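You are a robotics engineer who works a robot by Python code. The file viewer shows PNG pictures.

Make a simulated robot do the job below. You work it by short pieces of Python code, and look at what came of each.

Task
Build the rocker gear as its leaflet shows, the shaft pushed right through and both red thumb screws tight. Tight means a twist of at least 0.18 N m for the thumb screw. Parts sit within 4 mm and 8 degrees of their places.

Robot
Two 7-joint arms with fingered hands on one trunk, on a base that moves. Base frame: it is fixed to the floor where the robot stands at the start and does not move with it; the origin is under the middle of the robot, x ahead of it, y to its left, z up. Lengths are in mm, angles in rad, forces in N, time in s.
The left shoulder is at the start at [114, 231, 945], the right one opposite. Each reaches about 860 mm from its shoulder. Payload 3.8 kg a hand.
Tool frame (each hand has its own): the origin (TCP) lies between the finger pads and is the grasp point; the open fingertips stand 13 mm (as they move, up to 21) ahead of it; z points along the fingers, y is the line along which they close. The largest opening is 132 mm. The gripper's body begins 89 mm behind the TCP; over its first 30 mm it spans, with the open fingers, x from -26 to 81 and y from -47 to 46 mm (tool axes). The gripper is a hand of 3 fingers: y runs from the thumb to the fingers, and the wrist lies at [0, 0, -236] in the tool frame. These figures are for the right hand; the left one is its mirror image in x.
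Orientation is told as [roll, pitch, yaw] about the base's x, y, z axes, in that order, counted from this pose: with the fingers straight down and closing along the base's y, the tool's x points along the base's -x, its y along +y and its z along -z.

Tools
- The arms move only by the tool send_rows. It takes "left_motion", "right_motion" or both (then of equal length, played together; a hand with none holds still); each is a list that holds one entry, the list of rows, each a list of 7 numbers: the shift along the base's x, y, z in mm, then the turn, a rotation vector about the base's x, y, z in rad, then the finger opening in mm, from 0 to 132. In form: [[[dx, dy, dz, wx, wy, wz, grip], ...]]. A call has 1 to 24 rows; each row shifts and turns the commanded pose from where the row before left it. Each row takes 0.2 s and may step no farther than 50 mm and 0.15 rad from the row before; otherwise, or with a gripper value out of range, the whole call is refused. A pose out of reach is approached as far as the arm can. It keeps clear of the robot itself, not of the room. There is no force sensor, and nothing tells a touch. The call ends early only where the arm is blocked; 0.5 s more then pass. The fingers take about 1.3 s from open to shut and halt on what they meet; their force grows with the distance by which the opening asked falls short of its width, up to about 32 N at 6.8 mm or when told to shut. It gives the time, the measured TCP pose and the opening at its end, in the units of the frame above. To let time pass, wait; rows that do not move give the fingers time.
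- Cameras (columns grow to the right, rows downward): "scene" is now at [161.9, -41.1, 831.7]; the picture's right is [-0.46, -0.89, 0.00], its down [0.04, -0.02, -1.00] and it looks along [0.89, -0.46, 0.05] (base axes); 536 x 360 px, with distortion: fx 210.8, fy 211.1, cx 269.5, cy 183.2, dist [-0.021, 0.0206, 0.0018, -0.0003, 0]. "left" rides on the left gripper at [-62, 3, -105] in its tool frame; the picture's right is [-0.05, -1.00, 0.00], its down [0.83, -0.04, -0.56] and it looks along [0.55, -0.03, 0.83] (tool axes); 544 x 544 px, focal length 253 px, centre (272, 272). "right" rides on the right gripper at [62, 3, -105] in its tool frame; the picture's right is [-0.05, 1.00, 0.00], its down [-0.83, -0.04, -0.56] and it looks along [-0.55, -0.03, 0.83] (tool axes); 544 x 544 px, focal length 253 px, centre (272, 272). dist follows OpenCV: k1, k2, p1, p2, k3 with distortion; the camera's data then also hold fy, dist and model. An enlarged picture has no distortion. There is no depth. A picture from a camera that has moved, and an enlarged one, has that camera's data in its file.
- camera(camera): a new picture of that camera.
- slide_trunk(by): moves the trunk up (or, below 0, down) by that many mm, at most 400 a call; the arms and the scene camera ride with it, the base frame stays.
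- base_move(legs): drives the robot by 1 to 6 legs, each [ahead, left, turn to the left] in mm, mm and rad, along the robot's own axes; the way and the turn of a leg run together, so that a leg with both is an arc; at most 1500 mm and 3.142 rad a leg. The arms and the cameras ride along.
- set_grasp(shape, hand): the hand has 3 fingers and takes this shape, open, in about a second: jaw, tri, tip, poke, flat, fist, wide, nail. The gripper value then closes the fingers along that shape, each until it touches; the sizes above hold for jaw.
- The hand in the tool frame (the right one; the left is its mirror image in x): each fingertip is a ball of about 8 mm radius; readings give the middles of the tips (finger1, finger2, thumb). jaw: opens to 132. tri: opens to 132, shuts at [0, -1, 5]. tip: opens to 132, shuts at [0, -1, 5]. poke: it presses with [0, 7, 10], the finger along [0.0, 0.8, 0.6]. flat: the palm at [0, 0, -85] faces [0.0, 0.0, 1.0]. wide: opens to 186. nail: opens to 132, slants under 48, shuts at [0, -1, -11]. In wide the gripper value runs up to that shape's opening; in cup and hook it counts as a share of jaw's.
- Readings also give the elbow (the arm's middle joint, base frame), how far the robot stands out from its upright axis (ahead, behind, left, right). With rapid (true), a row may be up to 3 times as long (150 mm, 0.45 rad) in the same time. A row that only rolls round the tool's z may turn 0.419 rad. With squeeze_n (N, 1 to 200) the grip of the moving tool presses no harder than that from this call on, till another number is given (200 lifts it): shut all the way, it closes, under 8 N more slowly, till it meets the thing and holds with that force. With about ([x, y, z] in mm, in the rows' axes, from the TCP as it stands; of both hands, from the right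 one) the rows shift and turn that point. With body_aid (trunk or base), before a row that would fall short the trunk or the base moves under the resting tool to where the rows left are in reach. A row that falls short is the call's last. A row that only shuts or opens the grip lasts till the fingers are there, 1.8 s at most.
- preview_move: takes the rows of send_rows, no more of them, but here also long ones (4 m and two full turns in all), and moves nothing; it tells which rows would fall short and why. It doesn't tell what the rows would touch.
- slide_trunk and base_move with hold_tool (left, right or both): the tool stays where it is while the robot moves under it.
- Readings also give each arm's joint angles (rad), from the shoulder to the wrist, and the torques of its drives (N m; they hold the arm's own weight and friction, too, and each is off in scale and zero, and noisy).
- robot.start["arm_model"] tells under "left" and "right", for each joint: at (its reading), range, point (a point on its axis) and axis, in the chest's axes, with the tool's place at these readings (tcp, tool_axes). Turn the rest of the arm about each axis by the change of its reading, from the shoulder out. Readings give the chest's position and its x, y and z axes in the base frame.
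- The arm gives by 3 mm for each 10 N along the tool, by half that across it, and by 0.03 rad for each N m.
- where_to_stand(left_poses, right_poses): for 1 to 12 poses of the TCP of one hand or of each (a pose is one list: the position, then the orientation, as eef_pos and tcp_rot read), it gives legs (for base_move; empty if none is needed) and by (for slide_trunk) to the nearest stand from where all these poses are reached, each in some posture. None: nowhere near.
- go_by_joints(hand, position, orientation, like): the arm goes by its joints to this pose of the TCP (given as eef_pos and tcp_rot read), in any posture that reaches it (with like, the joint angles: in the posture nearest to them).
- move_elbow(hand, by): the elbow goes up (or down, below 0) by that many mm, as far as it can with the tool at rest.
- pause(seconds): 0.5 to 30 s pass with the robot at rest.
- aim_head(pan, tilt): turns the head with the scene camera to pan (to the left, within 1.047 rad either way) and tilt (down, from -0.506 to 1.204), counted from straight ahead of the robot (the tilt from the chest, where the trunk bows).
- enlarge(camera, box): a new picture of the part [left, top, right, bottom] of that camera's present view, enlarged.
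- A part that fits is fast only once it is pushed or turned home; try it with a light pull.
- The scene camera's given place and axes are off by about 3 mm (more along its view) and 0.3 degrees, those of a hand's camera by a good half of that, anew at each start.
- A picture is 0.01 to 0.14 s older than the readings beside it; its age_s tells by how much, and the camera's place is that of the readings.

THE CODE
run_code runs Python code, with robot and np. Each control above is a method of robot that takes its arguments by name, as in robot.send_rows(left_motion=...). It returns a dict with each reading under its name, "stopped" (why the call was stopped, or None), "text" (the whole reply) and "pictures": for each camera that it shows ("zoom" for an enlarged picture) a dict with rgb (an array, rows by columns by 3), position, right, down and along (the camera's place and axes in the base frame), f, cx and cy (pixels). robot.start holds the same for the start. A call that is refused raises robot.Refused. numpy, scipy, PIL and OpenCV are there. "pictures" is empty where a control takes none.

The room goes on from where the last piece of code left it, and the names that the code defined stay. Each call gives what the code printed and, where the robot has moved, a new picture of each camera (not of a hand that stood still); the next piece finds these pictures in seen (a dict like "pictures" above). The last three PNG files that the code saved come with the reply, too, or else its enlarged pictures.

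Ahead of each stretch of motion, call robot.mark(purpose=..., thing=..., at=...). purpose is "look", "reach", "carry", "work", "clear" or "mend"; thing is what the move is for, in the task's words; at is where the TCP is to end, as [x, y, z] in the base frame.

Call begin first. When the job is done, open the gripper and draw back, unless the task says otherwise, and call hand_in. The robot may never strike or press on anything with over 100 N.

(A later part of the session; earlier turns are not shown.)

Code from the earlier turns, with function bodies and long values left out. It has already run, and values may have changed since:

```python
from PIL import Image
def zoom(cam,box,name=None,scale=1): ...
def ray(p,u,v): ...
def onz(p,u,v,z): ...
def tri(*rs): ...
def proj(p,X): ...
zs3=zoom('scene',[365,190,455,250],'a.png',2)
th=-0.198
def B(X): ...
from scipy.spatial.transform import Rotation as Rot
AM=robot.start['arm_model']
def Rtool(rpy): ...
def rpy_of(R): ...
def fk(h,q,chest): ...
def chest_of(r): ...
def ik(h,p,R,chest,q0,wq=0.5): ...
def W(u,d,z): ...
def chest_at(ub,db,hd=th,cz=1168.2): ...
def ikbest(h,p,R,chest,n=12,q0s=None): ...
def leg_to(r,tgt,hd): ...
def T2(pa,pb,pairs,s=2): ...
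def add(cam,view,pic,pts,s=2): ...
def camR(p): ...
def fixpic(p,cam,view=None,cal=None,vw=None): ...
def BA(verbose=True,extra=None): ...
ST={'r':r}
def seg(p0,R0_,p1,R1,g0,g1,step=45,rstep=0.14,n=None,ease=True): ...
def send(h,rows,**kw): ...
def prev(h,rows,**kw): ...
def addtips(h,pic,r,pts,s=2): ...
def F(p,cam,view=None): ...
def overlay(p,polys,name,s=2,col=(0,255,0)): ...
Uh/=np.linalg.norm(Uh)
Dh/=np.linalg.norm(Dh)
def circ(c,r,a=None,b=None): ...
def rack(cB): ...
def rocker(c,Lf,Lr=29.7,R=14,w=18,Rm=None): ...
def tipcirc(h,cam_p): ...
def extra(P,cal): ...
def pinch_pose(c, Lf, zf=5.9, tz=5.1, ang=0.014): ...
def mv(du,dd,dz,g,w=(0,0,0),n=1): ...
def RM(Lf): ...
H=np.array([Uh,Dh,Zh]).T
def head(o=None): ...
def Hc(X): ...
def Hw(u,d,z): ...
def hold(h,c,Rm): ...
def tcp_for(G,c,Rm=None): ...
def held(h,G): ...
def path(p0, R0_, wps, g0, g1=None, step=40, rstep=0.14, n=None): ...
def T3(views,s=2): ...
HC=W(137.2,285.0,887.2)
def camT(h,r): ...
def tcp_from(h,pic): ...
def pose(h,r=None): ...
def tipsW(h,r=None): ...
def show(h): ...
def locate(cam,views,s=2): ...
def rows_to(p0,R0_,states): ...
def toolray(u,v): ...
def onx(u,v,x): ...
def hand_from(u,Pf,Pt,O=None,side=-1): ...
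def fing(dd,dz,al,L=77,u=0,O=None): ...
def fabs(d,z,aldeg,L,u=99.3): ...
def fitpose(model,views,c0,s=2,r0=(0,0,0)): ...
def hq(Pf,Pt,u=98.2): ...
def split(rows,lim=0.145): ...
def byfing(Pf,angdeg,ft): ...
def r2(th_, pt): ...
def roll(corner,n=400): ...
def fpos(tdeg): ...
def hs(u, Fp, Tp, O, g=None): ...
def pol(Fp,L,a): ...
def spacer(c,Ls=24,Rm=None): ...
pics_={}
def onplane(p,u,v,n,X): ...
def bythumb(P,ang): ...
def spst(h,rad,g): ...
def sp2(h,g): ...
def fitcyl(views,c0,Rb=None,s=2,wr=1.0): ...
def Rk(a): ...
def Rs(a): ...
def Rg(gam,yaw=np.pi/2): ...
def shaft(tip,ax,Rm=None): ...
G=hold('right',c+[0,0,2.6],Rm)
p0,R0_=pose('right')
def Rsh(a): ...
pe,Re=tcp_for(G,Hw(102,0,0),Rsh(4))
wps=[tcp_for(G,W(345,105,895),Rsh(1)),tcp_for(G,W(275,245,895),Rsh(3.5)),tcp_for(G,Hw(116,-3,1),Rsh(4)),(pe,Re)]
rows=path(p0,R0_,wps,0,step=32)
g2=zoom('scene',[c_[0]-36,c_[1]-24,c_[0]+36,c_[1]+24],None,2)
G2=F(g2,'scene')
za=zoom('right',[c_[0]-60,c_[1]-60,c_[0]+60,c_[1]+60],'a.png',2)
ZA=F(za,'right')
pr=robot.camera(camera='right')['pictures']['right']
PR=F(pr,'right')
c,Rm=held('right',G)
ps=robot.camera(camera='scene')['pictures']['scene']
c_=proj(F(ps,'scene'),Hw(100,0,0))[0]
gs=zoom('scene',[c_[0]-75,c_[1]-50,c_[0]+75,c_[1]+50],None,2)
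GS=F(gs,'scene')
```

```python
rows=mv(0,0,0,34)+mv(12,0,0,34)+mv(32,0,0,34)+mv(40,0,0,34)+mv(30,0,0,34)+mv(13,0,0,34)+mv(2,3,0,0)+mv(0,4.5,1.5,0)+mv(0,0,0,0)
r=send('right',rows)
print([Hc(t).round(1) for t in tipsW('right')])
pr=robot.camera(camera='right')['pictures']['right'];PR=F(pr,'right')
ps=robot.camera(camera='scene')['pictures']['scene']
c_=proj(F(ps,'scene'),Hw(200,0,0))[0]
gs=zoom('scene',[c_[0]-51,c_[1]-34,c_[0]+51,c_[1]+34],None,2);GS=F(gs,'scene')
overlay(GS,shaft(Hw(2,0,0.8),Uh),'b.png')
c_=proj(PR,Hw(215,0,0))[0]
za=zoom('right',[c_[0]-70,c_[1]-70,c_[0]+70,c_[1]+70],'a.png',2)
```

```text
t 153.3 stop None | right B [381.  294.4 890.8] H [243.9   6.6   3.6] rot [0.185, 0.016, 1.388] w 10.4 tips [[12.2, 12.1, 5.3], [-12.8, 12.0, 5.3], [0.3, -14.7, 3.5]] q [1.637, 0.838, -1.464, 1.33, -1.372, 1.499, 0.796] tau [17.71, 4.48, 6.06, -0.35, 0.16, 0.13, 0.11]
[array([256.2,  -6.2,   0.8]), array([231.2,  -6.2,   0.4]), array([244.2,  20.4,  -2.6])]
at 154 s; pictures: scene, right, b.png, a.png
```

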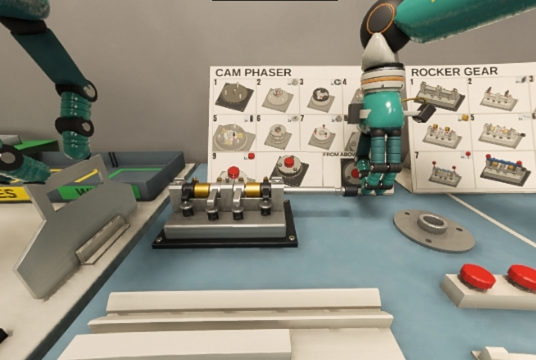

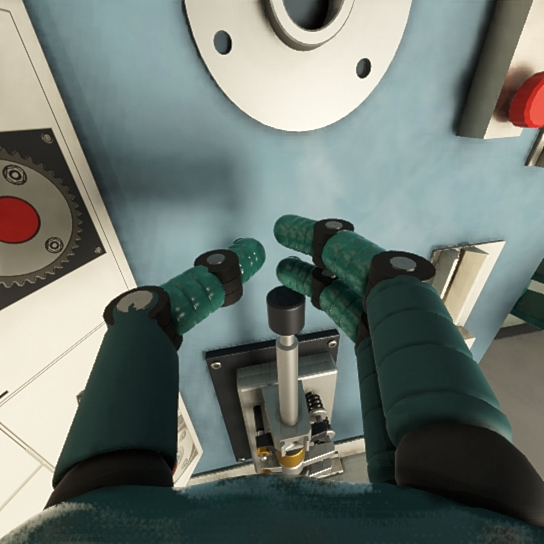

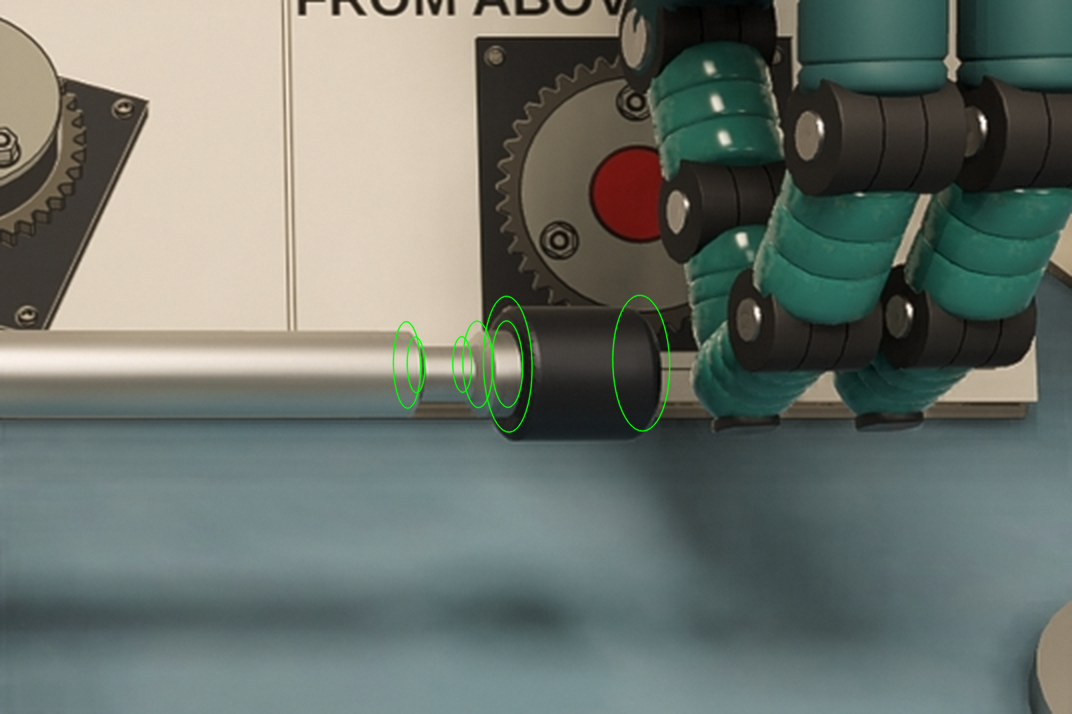

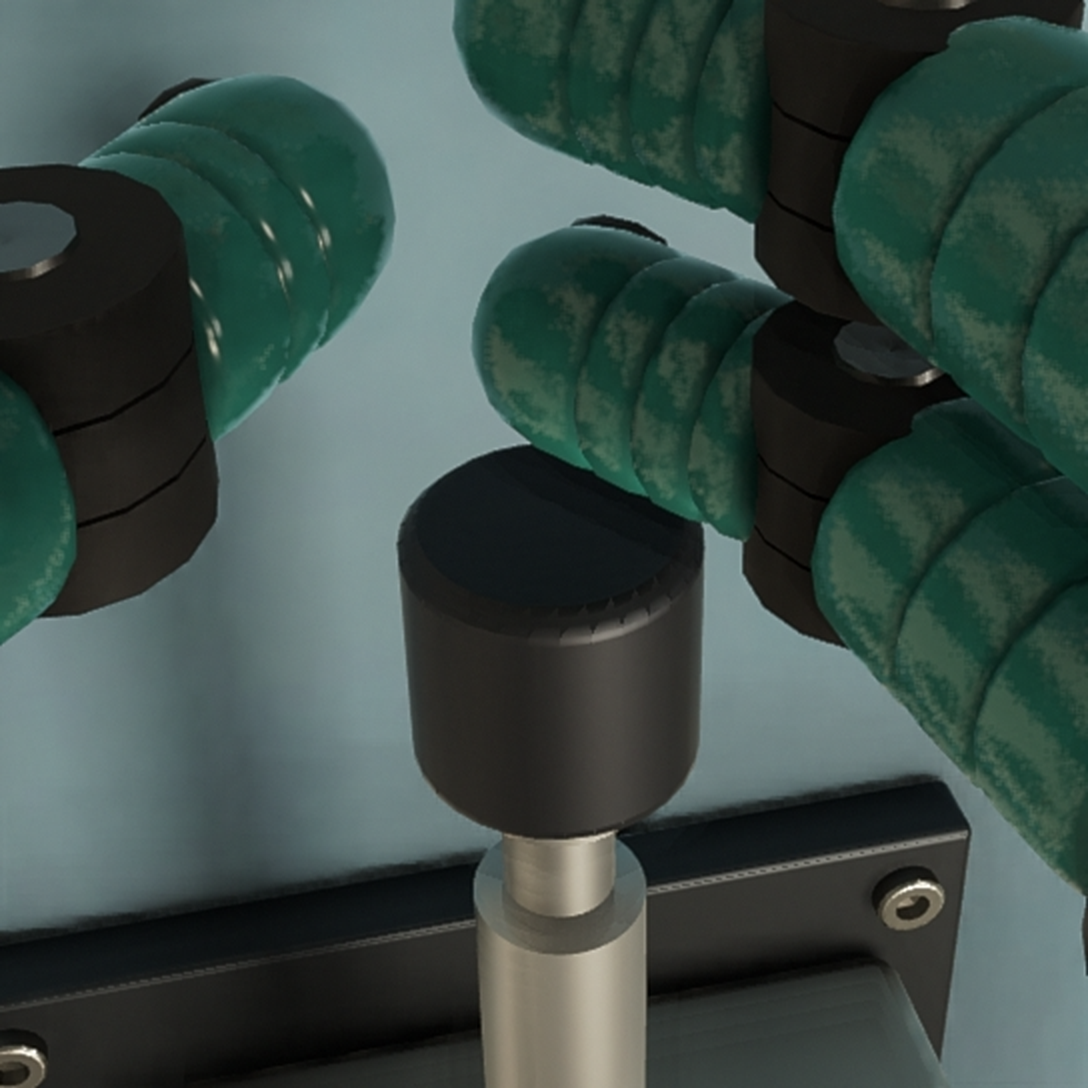

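```python
rows=mv(-6,0.8,-0.5,0)+mv(-8,0,0,0)+mv(-12,0,0,0)+mv(-14,0,0,0)+mv(-14,0,0.3,0)+mv(-14,0,0.3,0)+mv(-13,0,0,0)+mv(-11,0,0,0)+mv(-8,0,0,0)
r=send('right',rows)
print([Hc(t).round(1) for t in tipsW('right')])
ps=robot.camera(camera='scene')['pictures']['scene']
c_=proj(F(ps,'scene'),Hw(25,0,0))[0]
gs=zoom('scene',[c_[0]-84,c_[1]-56,c_[0]+84,c_[1]+56],None,2);GS=F(gs,'scene')
overlay(GS,shaft(Hw(-90,0,0.8),Uh)[-3:],'b.png')
```

```text
t 155.8 stop None | right B [280.  294.  891.1] H [142.9   7.4   3.9] rot [0.185, 0.014, 1.387] w 0.1 tips [[12.0, 1.2, 3.9], [-11.6, 0.7, 4.9], [-0.4, -3.9, 2.1]] q [1.691, 0.6, -1.454, 1.199, -1.368, 1.513, 0.913] tau [18.31, 4.0, 6.24, -0.45, 0.21, -0.09, 0.08]
[array([155. ,   5.5,   0.4]), array([131.4,   5.8,  -1. ]), array([142.6,  10.8,   1.1])]
at 156 s; pictures: scene, right, b.png
```

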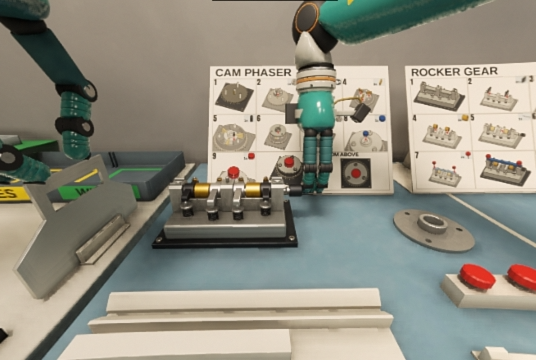

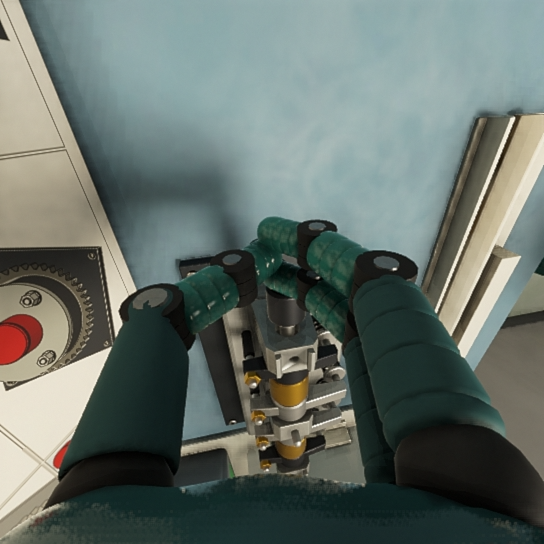

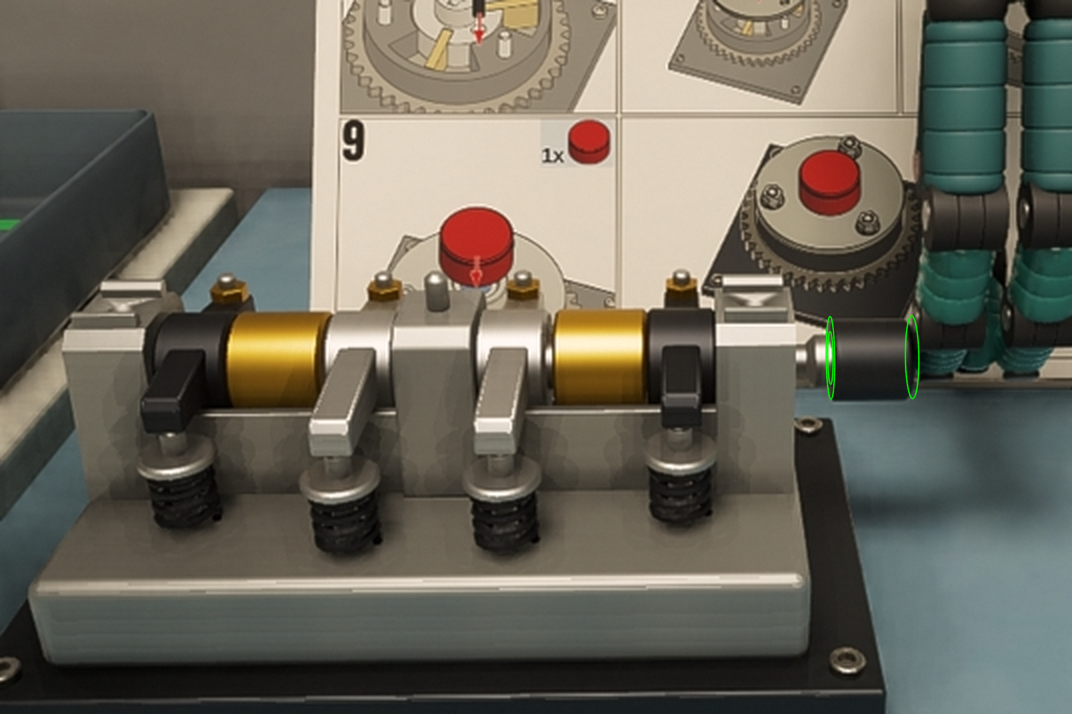

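```python
r=send('right',mv(-5,-0.5,0,0)+mv(-4,-0.5,0,0)+mv(-2.3,0,0,0)+mv(-1.2,0,0,0))
print([Hc(t).round(1) for t in tipsW('right')])
ps=robot.camera(camera='scene')['pictures']['scene']
c_=proj(F(ps,'scene'),Hw(92,0,0))[0]
gs=zoom('scene',[c_[0]-36,c_[1]-24,c_[0]+36,c_[1]+24],'b.png',2);GS=F(gs,'scene')
pl=robot.camera(camera='left')['pictures']['left'];PL=F(pl,'left');c_=proj(PL,Hw(-70,0,0))[0]
zb=zoom('left',[c_[0]-55,c_[1]-55,c_[0]+55,c_[1]+55],'a.png',2)
```

```text
t 156.8 stop None | right B [268.8 293.9 890.1] H [131.7   7.4   2.9] rot [0.186, 0.015, 1.386] w 0.1 tips [[12.0, 1.2, 3.9], [-11.6, 0.7, 4.9], [-0.4, -3.9, 2.1]] q [1.695, 0.571, -1.454, 1.18, -1.368, 1.513, 0.923] tau [19.02, 2.55, 6.54, 0.09, 0.54, -0.34, 0.12]
[array([143.8,   5.5,  -0.5]), array([120.2,   5.8,  -1.9]), array([131.4,  10.8,   0.1])]
at 157 s; pictures: scene, right, b.png, a.png
```

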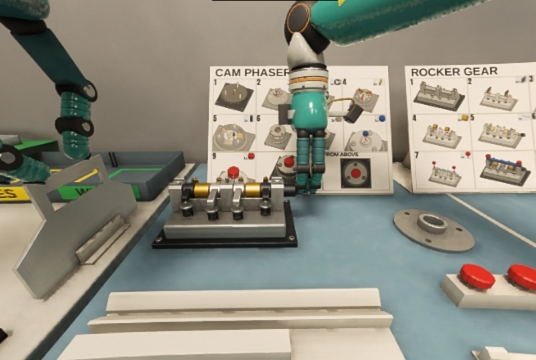

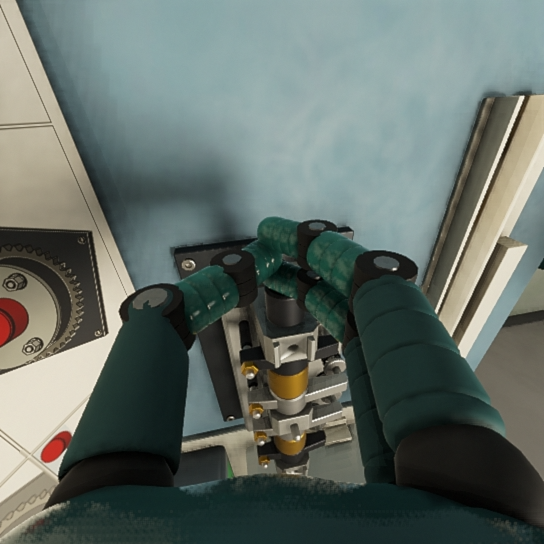

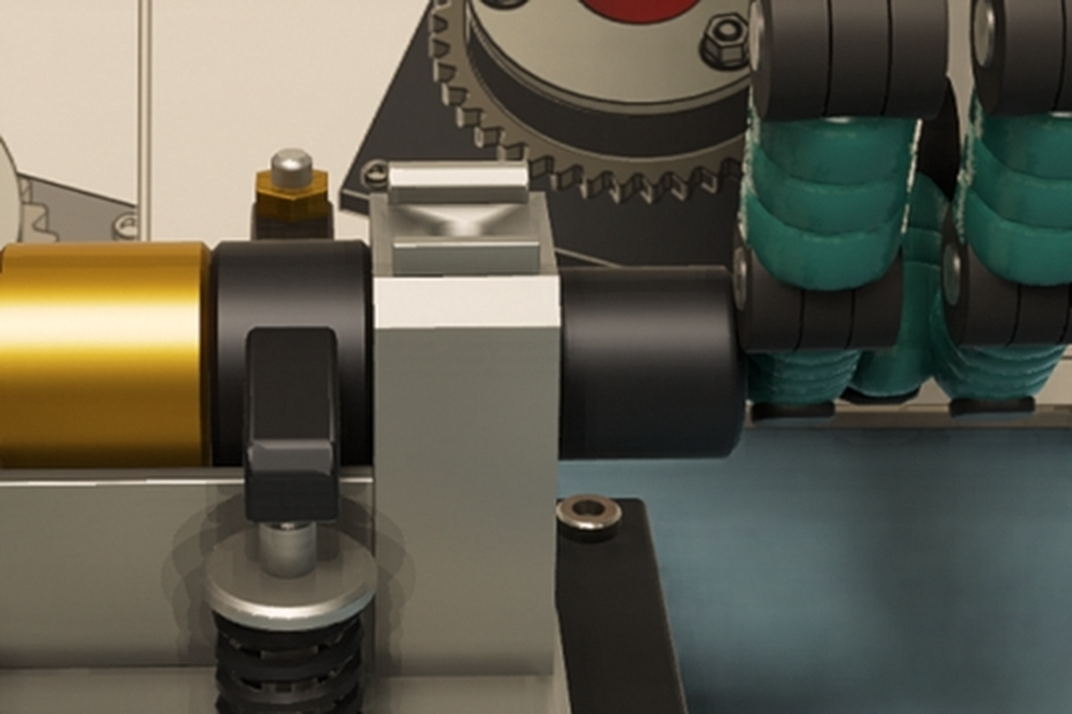

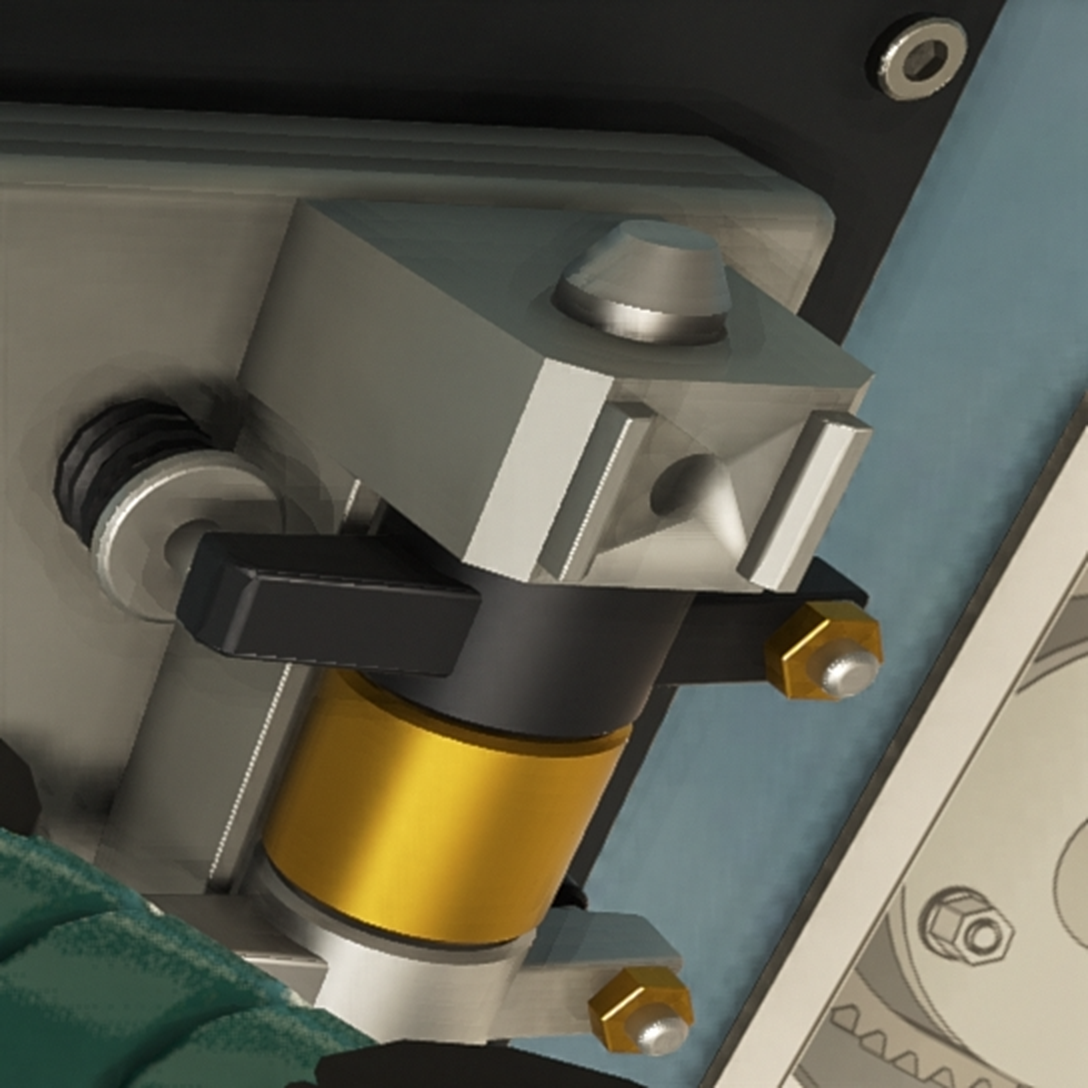

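```python
print(ST['r']['text'][-520:])
Image.fromarray(pl['rgb']).resize((1088,1088),Image.LANCZOS).save('a.png')
for k,p in list(pics_.items()):
    if k.count('.')>1 or k.startswith('v'): continue
    X=W(1190,190,825);dv=(X-np.array(p['position']))@np.array(p['along'])
    if dv<20: continue
    uv=proj(p,X)[0];h_,w_=p['rgb'].shape[:2]
    if 0<uv[0]<w_ and 0<uv[1]<h_: print(k,B(p['position']).round(0),uv.round(0),round(p['f']))
p_=robot.start['pictures']['scene'];Image.fromarray(p_['rgb']).resize((1072,720),Image.LANCZOS).save('b.png')
p_=robot.start['pictures']['right'];Image.fromarray(p_['rgb']).resize((1088,1088),Image.LANCZOS).save('c.png')
```

```text
ngles: [1.695, 0.571, -1.454, 1.18, -1.368, 1.513, 0.923]
right_joint torques: [19.02, 2.55, 6.54, 0.09, 0.54, -0.34, 0.12]
right_elbow: [985.3, -815.5, 1173.2]
right joints allow a turn about the tool's z of: [2.094, -3.84]
trunk travel left (down, up): [-463.0, 18.0]
robot x, y, heading: [684.8, -467.9, -0.199]
stands out: [614.0, 280.0, 503.0, 352.0]
chest position: [683.6, -470.5, 1168.7]
chest axes: [[0.9585, -0.1951, -0.2078], [0.1995, 0.9799, 0.0002], [0.2036, -0.0417, 0.9782]]
head pan, tilt: [0.002, 0.449]
zs3 [-116. -794. 1092.] [366. 218.] 1248
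pl9 [  99.  287. 1022.] [212. 536.] 253
start.scene [-111. -819.  832.] [422. 194.] 211
at 157 s; pictures: a.png, b.png, c.png
```

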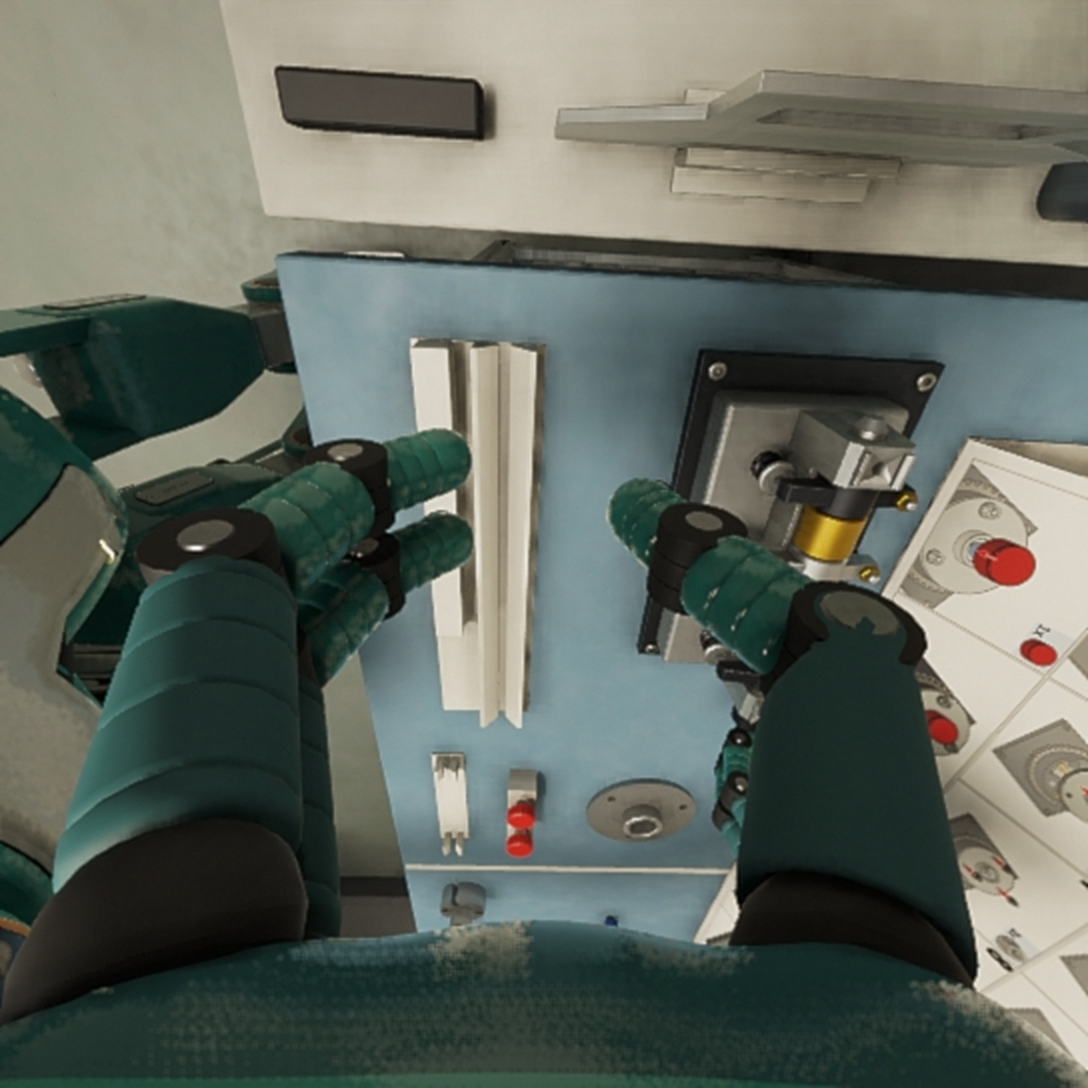

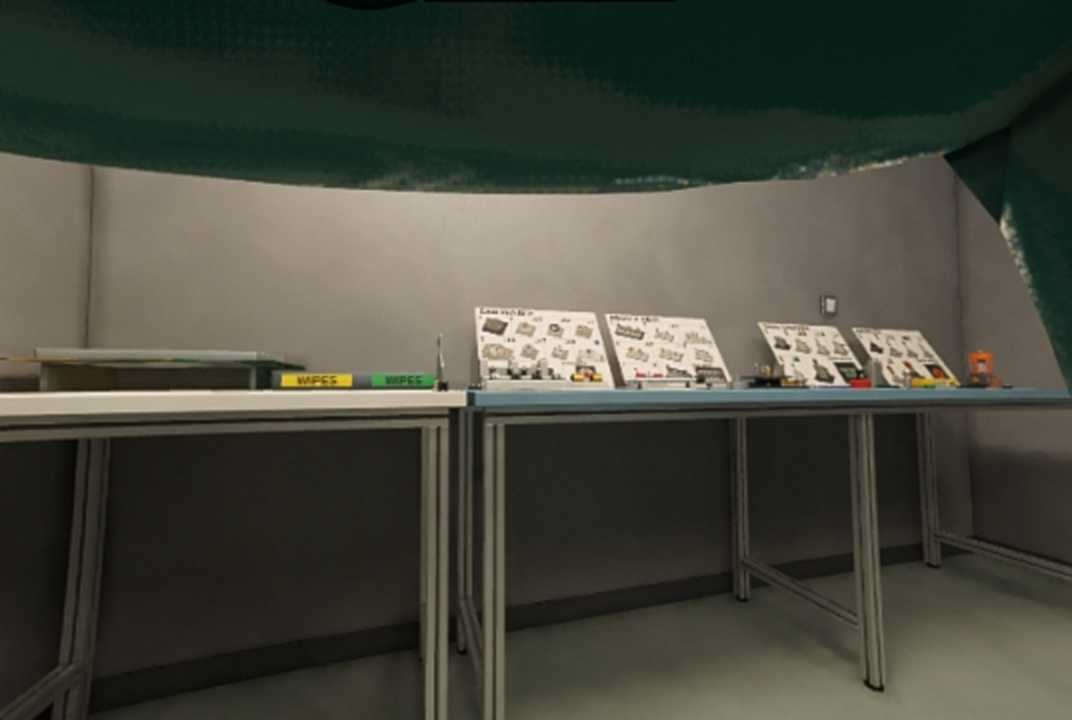

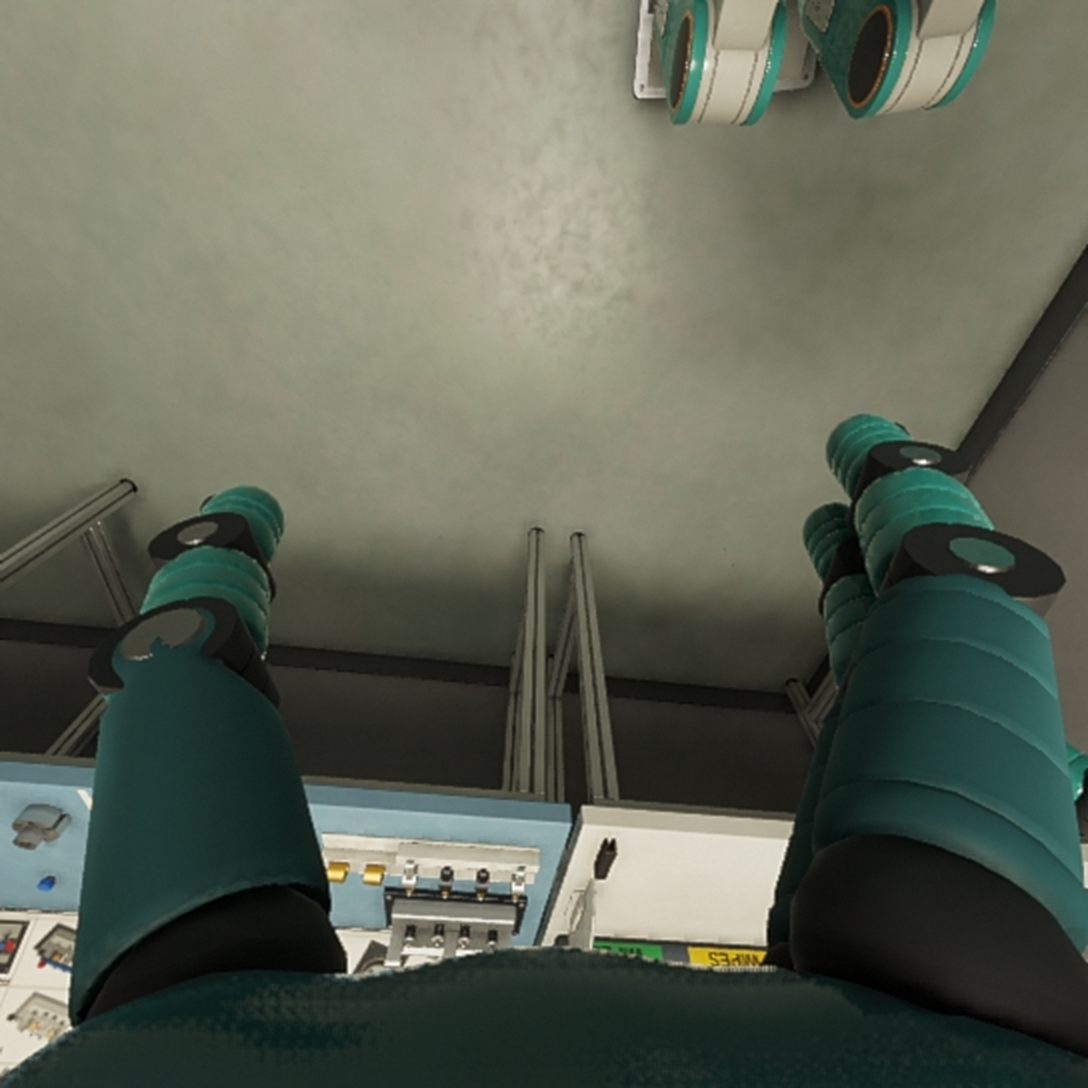

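```python
S0=F(robot.start['pictures']['scene'],'scene');R0p=F(robot.start['pictures']['right'],'right')
print('leg',B(onz(S0,873/2,690/2,0)).round(0),B(onz(R0p,130/2,485/2,0)).round(0),'left leg',B(onz(R0p,537/2,530/2,0)).round(0))
Image.fromarray(zs3['rgb']).resize((1072,720),Image.LANCZOS).save('b.png')
import re
print(re.findall(r'stands out.*',robot.start['text']),re.findall(r'chest position.*',robot.start['text']))
for z in(300,400,500,600): print(z,B(onz(PL,245/2,290/2,z)).round(0))
```

```text
leg [1103.   82.    0.] [1119.   85.    0.] left leg [48. 63.  0.]
['stands out: [523.0, 301.0, 292.0, 524.0]'] ['chest position: [69.3, 1.1, 930.8]']
300 [  94. -288.  300.]
400 [  78. -236.  400.]
500 [  63. -185.  500.]
600 [  47. -133.  600.]
at 157 s; pictures: b.png
```

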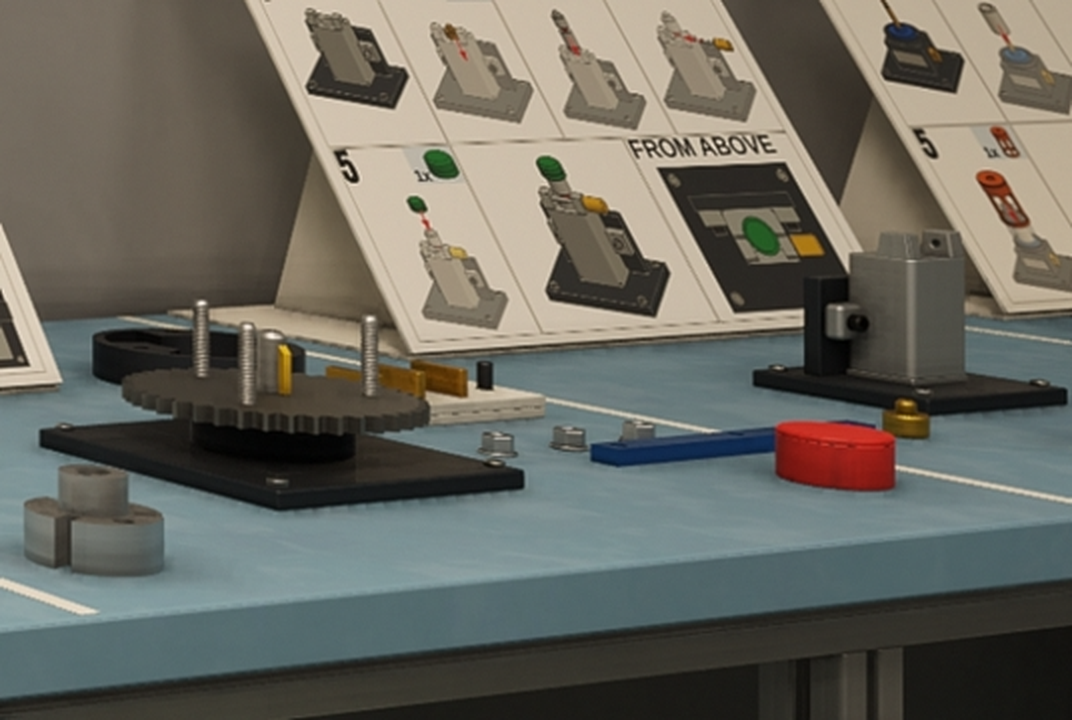

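```python
qn=np.array(ST['r']['right_joint angles'])
lo,hi=np.array(AM['right']['range']).T
for ub in(650,720,800,900):
    ch=chest_at(ub,-222)
    for gam in(0,):
        o=ikbest('right',W(1190,190,835),Rg(gam),ch,n=4,q0s=[qn,np.array([1.2,1.5,-1.5,1.9,-1.5,1.2,0.7])])
        print(ub,gam,[(m,q.round(2).tolist()) for m,q in o[:1]],B(fk('right',o[0][1],ch)[2][3]).round(0) if o else None)
Z3=F(zs3,'scene')
for uv,z in[((592,462),821.3),((615,466),821.3),((592,444),829),((615,447),829),((875,424),829),((835,490),821.3),((497,457),821.3),((568,451),821.3),((905,438),821.3),((523,487),821.3)]: print(uv,B(onz(Z3,uv[0]/2,uv[1]/2,z)).round(0))
```

```text
650 0 [(0.89, [1.05, 1.63, -1.26, 1.52, -1.41, 1.12, 0.12])] [1195.  -81. 1197.]
720 0 [(0.8, [1.11, 1.6, -1.29, 1.72, -1.51, 1.13, 0.37])] [1262.  -71. 1198.]
800 0 [(0.64, [1.22, 1.52, -1.36, 1.88, -1.6, 1.15, 0.64])] [1331.  -44. 1192.]
900 0 [(0.53, [1.38, 1.34, -1.46, 1.98, -1.67, 1.19, 0.95])] [1400.    9. 1184.]
(592, 462) [1066.  170.  821.]
(615, 466) [1069.  160.  821.]
(592, 444) [1073.  175.  829.]
(615, 447) [1077.  166.  829.]
(875, 424) [1262.  172.  829.]
(835, 490) [1118.   89.  821.]
(497, 457) [1032.  193.  821.]
(568, 451) [1079.  194.  821.]
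(905, 438) [1278.  169.  821.]
(523, 487) [982. 136. 821.]
at 157 s; pictures: none, as the robot has not moved
```

```python
p0,R0_=pose('right')
robot.mark(purpose='clear',thing='shaft',at=[float(v) for v in W(330,260,960)])
r=send('right',path(p0,R0_,[(p0+Uh*14+[0,0,3],R0_),(W(330,265,960),Rg(6))],0,step=35))
robot.mark(purpose='reach',thing='blue bar',at=[float(v) for v in W(1170,175,830)])
r=robot.set_grasp(shape='nail',hand='right');ST['r']=r;show('right')
p0,R0_=pose('right')
rows=path(p0,R0_,[(W(834,175,965),Rg(0))],r['right_width'],30,step=46)
for i,w in enumerate(rows): w[6]=30
prev('right',rows)
r=send('right',rows)
lg=leg_to(r,W(540,-222,0),th);print(lg)
r=robot.base_move(legs=[lg]);ST['r']=r;show('right');print(r['robot x, y, heading'],B([*r['robot x, y, heading'][:2],0]))
pr=robot.camera(camera='right')['pictures']['right']
Image.fromarray(pr['rgb']).resize((1088,1088),Image.LANCZOS).save('a.png')
```

```text
t 158.2 stop None | right B [330.3 264.6 960.2] H [192.8 -22.6  73. ] rot [0.101, 0.006, 1.387] w 0.1 tips [[12.0, 1.2, 3.9], [-11.6, 0.7, 4.9], [-0.4, -3.9, 2.1]] q [1.763, 0.88, -1.431, 1.571, -1.349, 1.506, 1.03] tau [16.96, 4.33, 6.85, -1.32, 0.24, 0.12, 0.04]
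t 159.1 stop None | right B [330.2 264.9 960.3] H [192.7 -22.3  73.1] rot [0.102, 0.006, 1.387] w 131.5 tips [[11.0, 70.9, 7.3], [-12.1, 69.8, 7.0], [0.5, -69.3, 5.9]] q [1.763, 0.878, -1.431, 1.567, -1.347, 1.508, 1.028] tau [16.29, 3.26, 6.61, -1.05, 0.2, 0.09, 0.07]
every row is in reach
right fingertips at the last pose, as now bent (base frame): [[879.0, -1161.0, 956.0], [884.0, -1137.0, 956.0], [1019.0, -1176.0, 958.0]]
t 162.3 stop None | right B [832.  176.  961.4] H [ 693.5 -117.    74.2] rot [0.008, -0.009, 1.379] w 29.9 tips [[11.6, 23.3, -11.3], [-12.2, 22.5, -10.1], [0.0, -24.4, -12.6]] q [1.349, 1.772, -1.405, 1.299, -1.237, 1.372, -0.199] tau [8.58, 7.75, 5.95, -1.83, 0.01, -0.06, 0.09]
[0.24412427362131173, -335.82643784384135, 0.0010000000000000009]
t 165.8 stop None | right B [1162.1  175.1  961.6] H [1023.6 -121.7   74.4] rot [0.001, -0.008, 1.383] w 29.9 tips [[11.6, 23.3, -11.3], [-12.2, 22.5, -10.1], [0.0, -24.4, -12.6]] q [1.347, 1.778, -1.405, 1.306, -1.234, 1.363, -0.199] tau [8.25, 7.8, 5.91, -2.09, 0.01, -0.03, 0.09]
[617.9, -793.5, -0.197] [ 536.67 -223.6     0.  ]
at 166 s; pictures: scene, right, left, a.png
```

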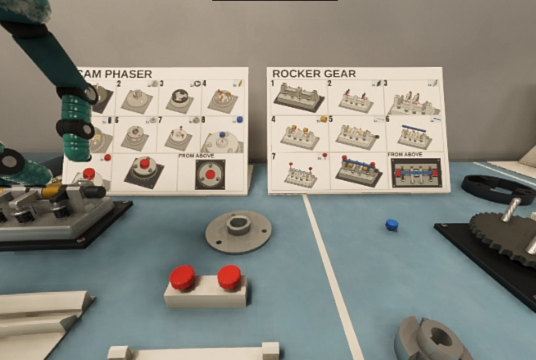

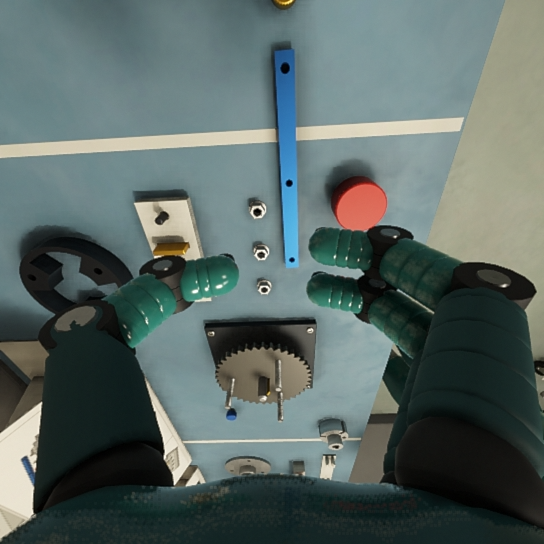

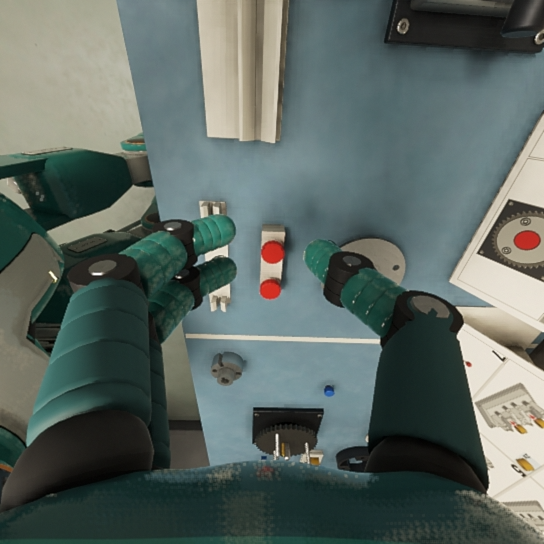

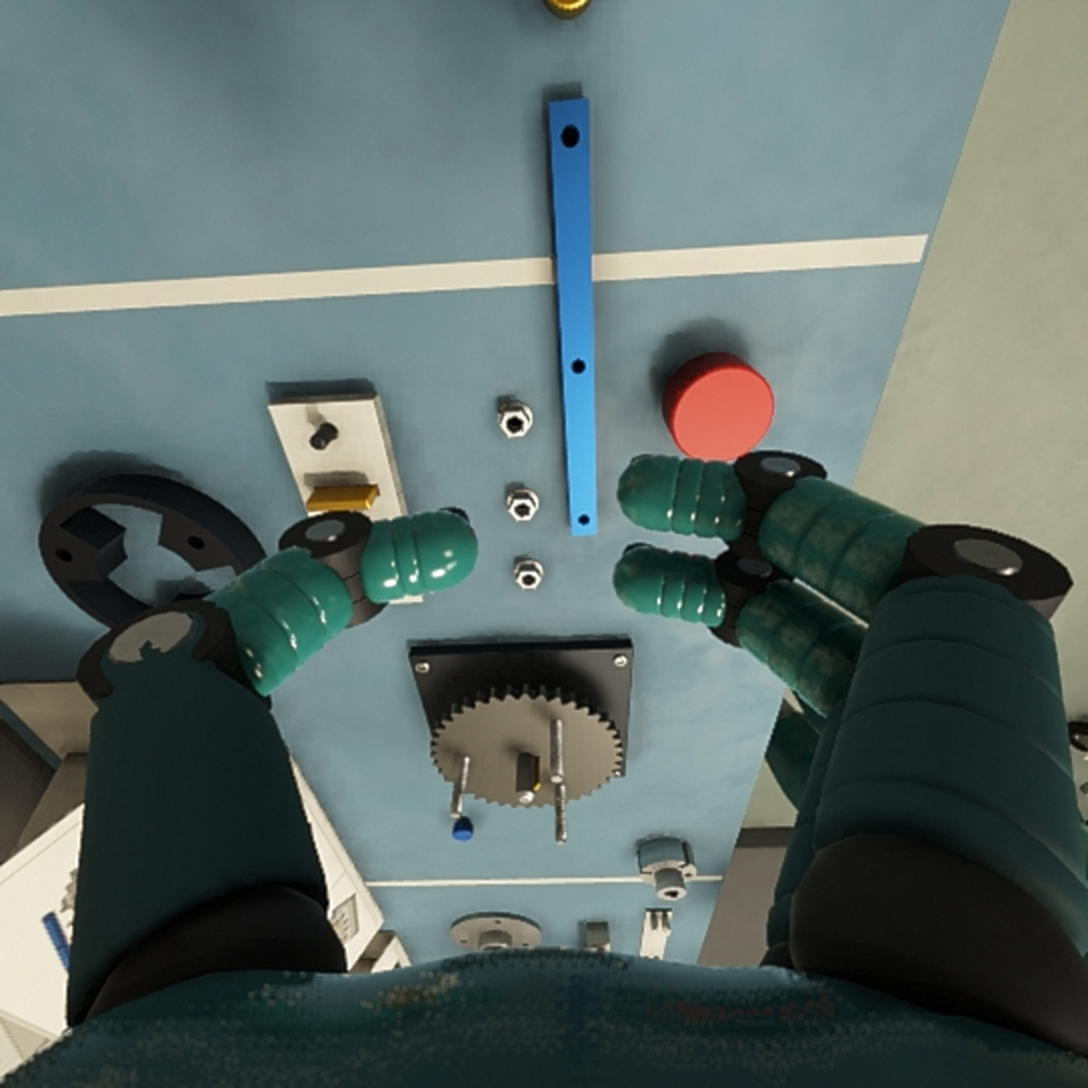

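```python
PR=F(pr,'right')
za=zoom('right',[180,30,430,280],'a.png',2);ZA=F(za,'right')
z_=zoom('scene',[386,112,446,152],'b.png',2)
z_=zoom('scene',[384,150,450,194],'c.png',2)
```

```text
at 166 s; pictures: a.png, b.png, c.png
```

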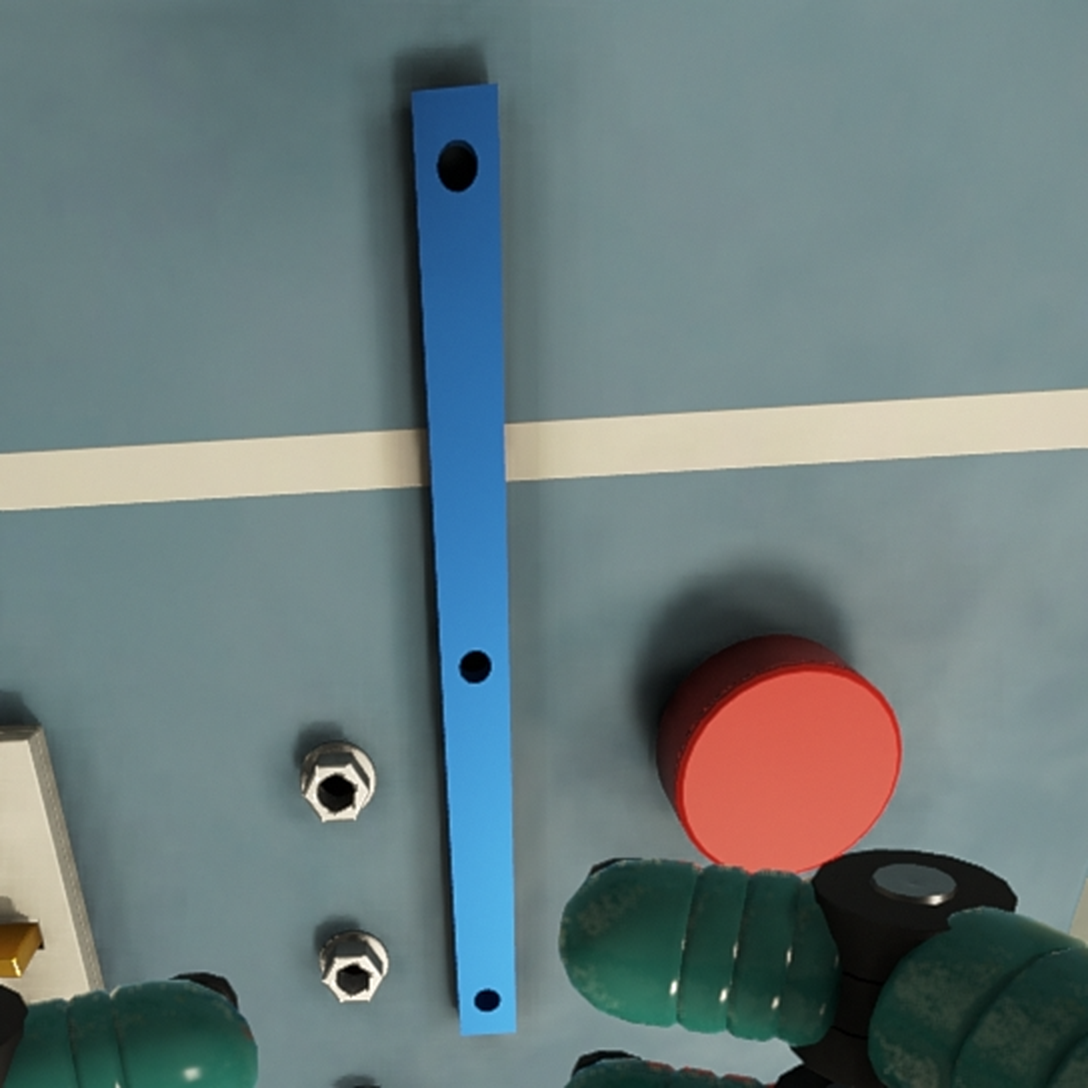

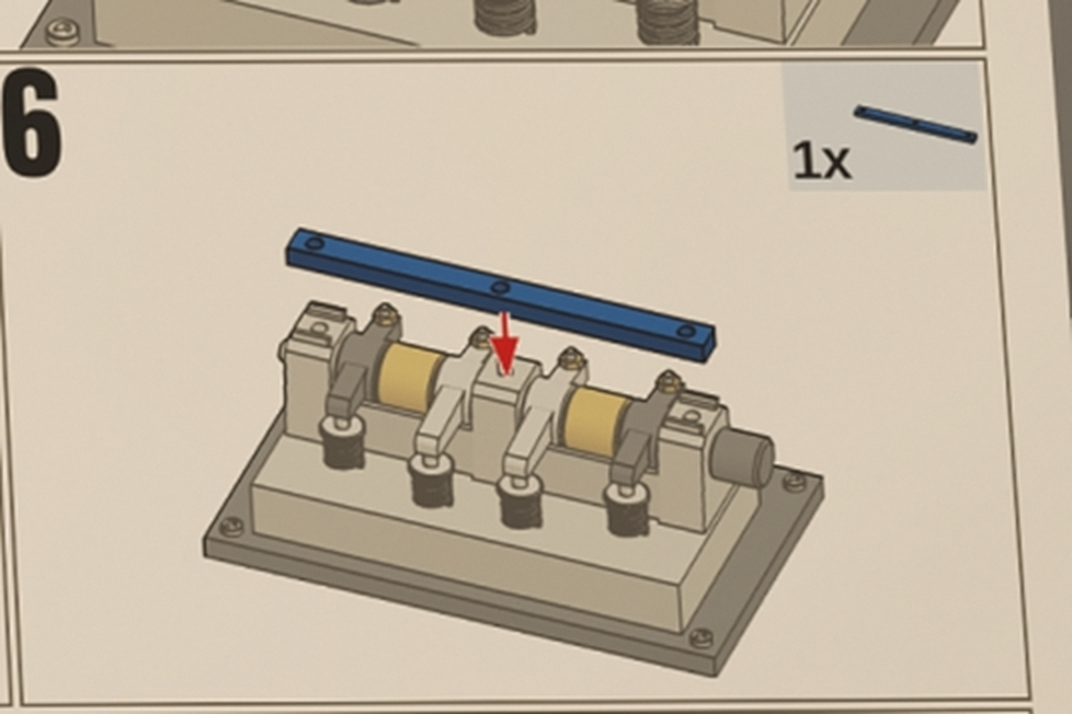

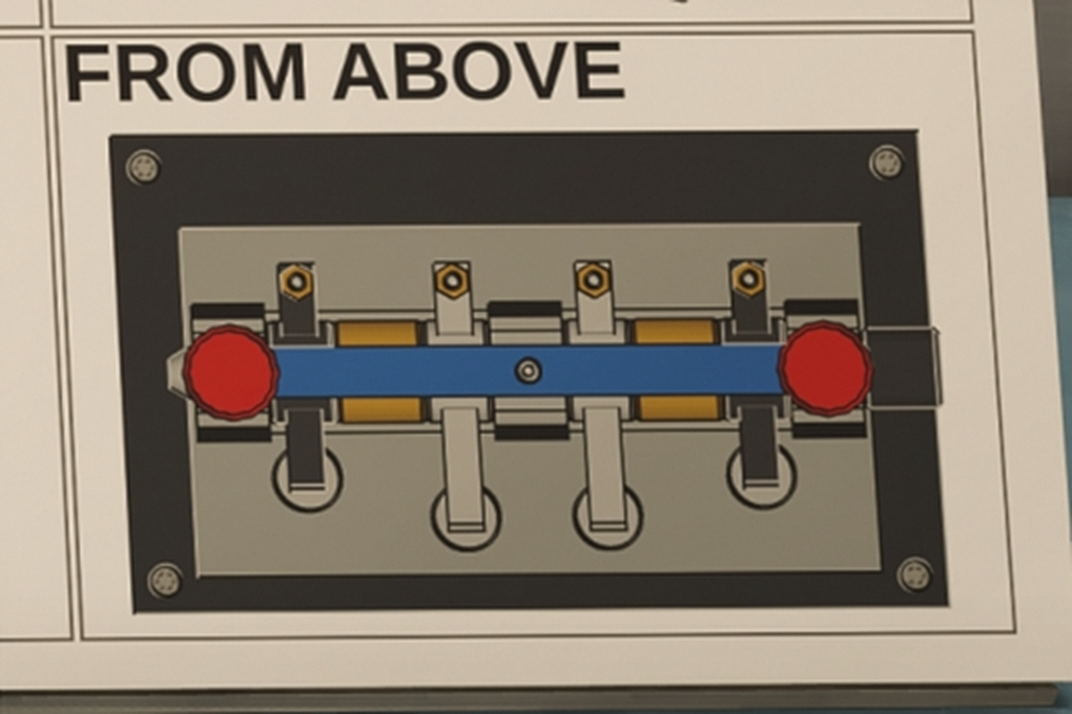

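```python
def oz(P,uv,z): return B(onz(P,(uv[0]+.5)/2,(uv[1]+.5)/2,z))
for z in(827.3,829.3):
    print(z,[oz(ZA,uv,z).round(1) for uv in[(457,165),(475,666),(487,1000),(413,92),(497,84),(461,1034),(515,1032)]])
print('hole dia',oz(ZA,(459,666),829)-oz(ZA,(491,665),829),oz(ZA,(438,166),829)-oz(ZA,(477,164),829))
print('nuts',oz(ZA,(336,793),830).round(1),oz(ZA,(352,980),830).round(1),oz(ZA,(301,780),823).round(1),oz(ZA,(376,778),823).round(1))
print('cap',[oz(ZA,uv,841).round(1) for uv in[(789,768),(678,790),(901,750),(800,666)]],oz(ZA,(657,762),821.3).round(1),oz(ZA,(775,634),821.3).round(1))
pl=robot.camera(camera='left')['pictures']['left'];PL=F(pl,'left')
print('screws',oz(PL,(272*2+1,251*2+1),859).round(1),oz(PL,(271*2+1,289*2+1),859).round(1))
# finger links in the nail shape
p0,R0_=pose('right')
for uv,x in[((916,882),21.5)]:
    o,d=ray(ZA,(uv[0]+.5)/2,(uv[1]+.5)/2);ot=R0_.T@(o-p0);dt=R0_.T@d;print(ot+dt*(x-ot[0])/dt[0])
o,d=ray(PR,986/2,553/2);ot=R0_.T@(o-p0);dt=R0_.T@d;print(ot+dt*(22.5-ot[0])/dt[0])
o,d=ray(PR,328/2,530/2);ot=R0_.T@(o-p0);dt=R0_.T@d;print(ot+dt*(10-ot[0])/dt[0])
zb=zoom('right',[170,200,400,330],'b.png',2)
```

```text
827.3 [array([1243.4,  163.2,  827.3]), array([1160.6,  160.2,  827.3]), array([1077.6,  157.2,  827.3]), array([1253.1,  170.3,  827.3]), array([1253.5,  156.6,  827.3]), array([1067.4,  163.9,  827.3]), array([1067.6,  149.9,  827.3])]
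829.3 [array([1243.3,  163.3,  829.3]), array([1161.2,  160.3,  829.3]), array([1078.8,  157.3,  829.3]), array([1252.9,  170.4,  829.3]), array([1253.3,  156.7,  829.3]), array([1068.8,  163.9,  829.3]), array([1068.9,  150.1,  829.3])]
hole dia [0.05 6.71 0.  ] [-0.01  6.53  0.  ]
nuts [1134.8  191.4  830. ] [1086.3  190.9  830. ] [1135.5  199.7  823. ] [1135.3  182.5  823. ]
cap [array([1140.9,   95.2,  841. ]), array([1137. ,  117.9,  841. ]), array([1143.9,   72.6,  841. ]), array([1161.9,   96.3,  841. ])] [1136.1  118.5  821.3] [1163.2   96.   821.3]
screws [435.5 138.1 859. ] [488.9 140.5 859. ]
[ 21.5   43.19 -21.25]
[ 22.5   57.7  -50.84]
[ 10.   -43.48 -18.32]
at 166 s; pictures: b.png
```

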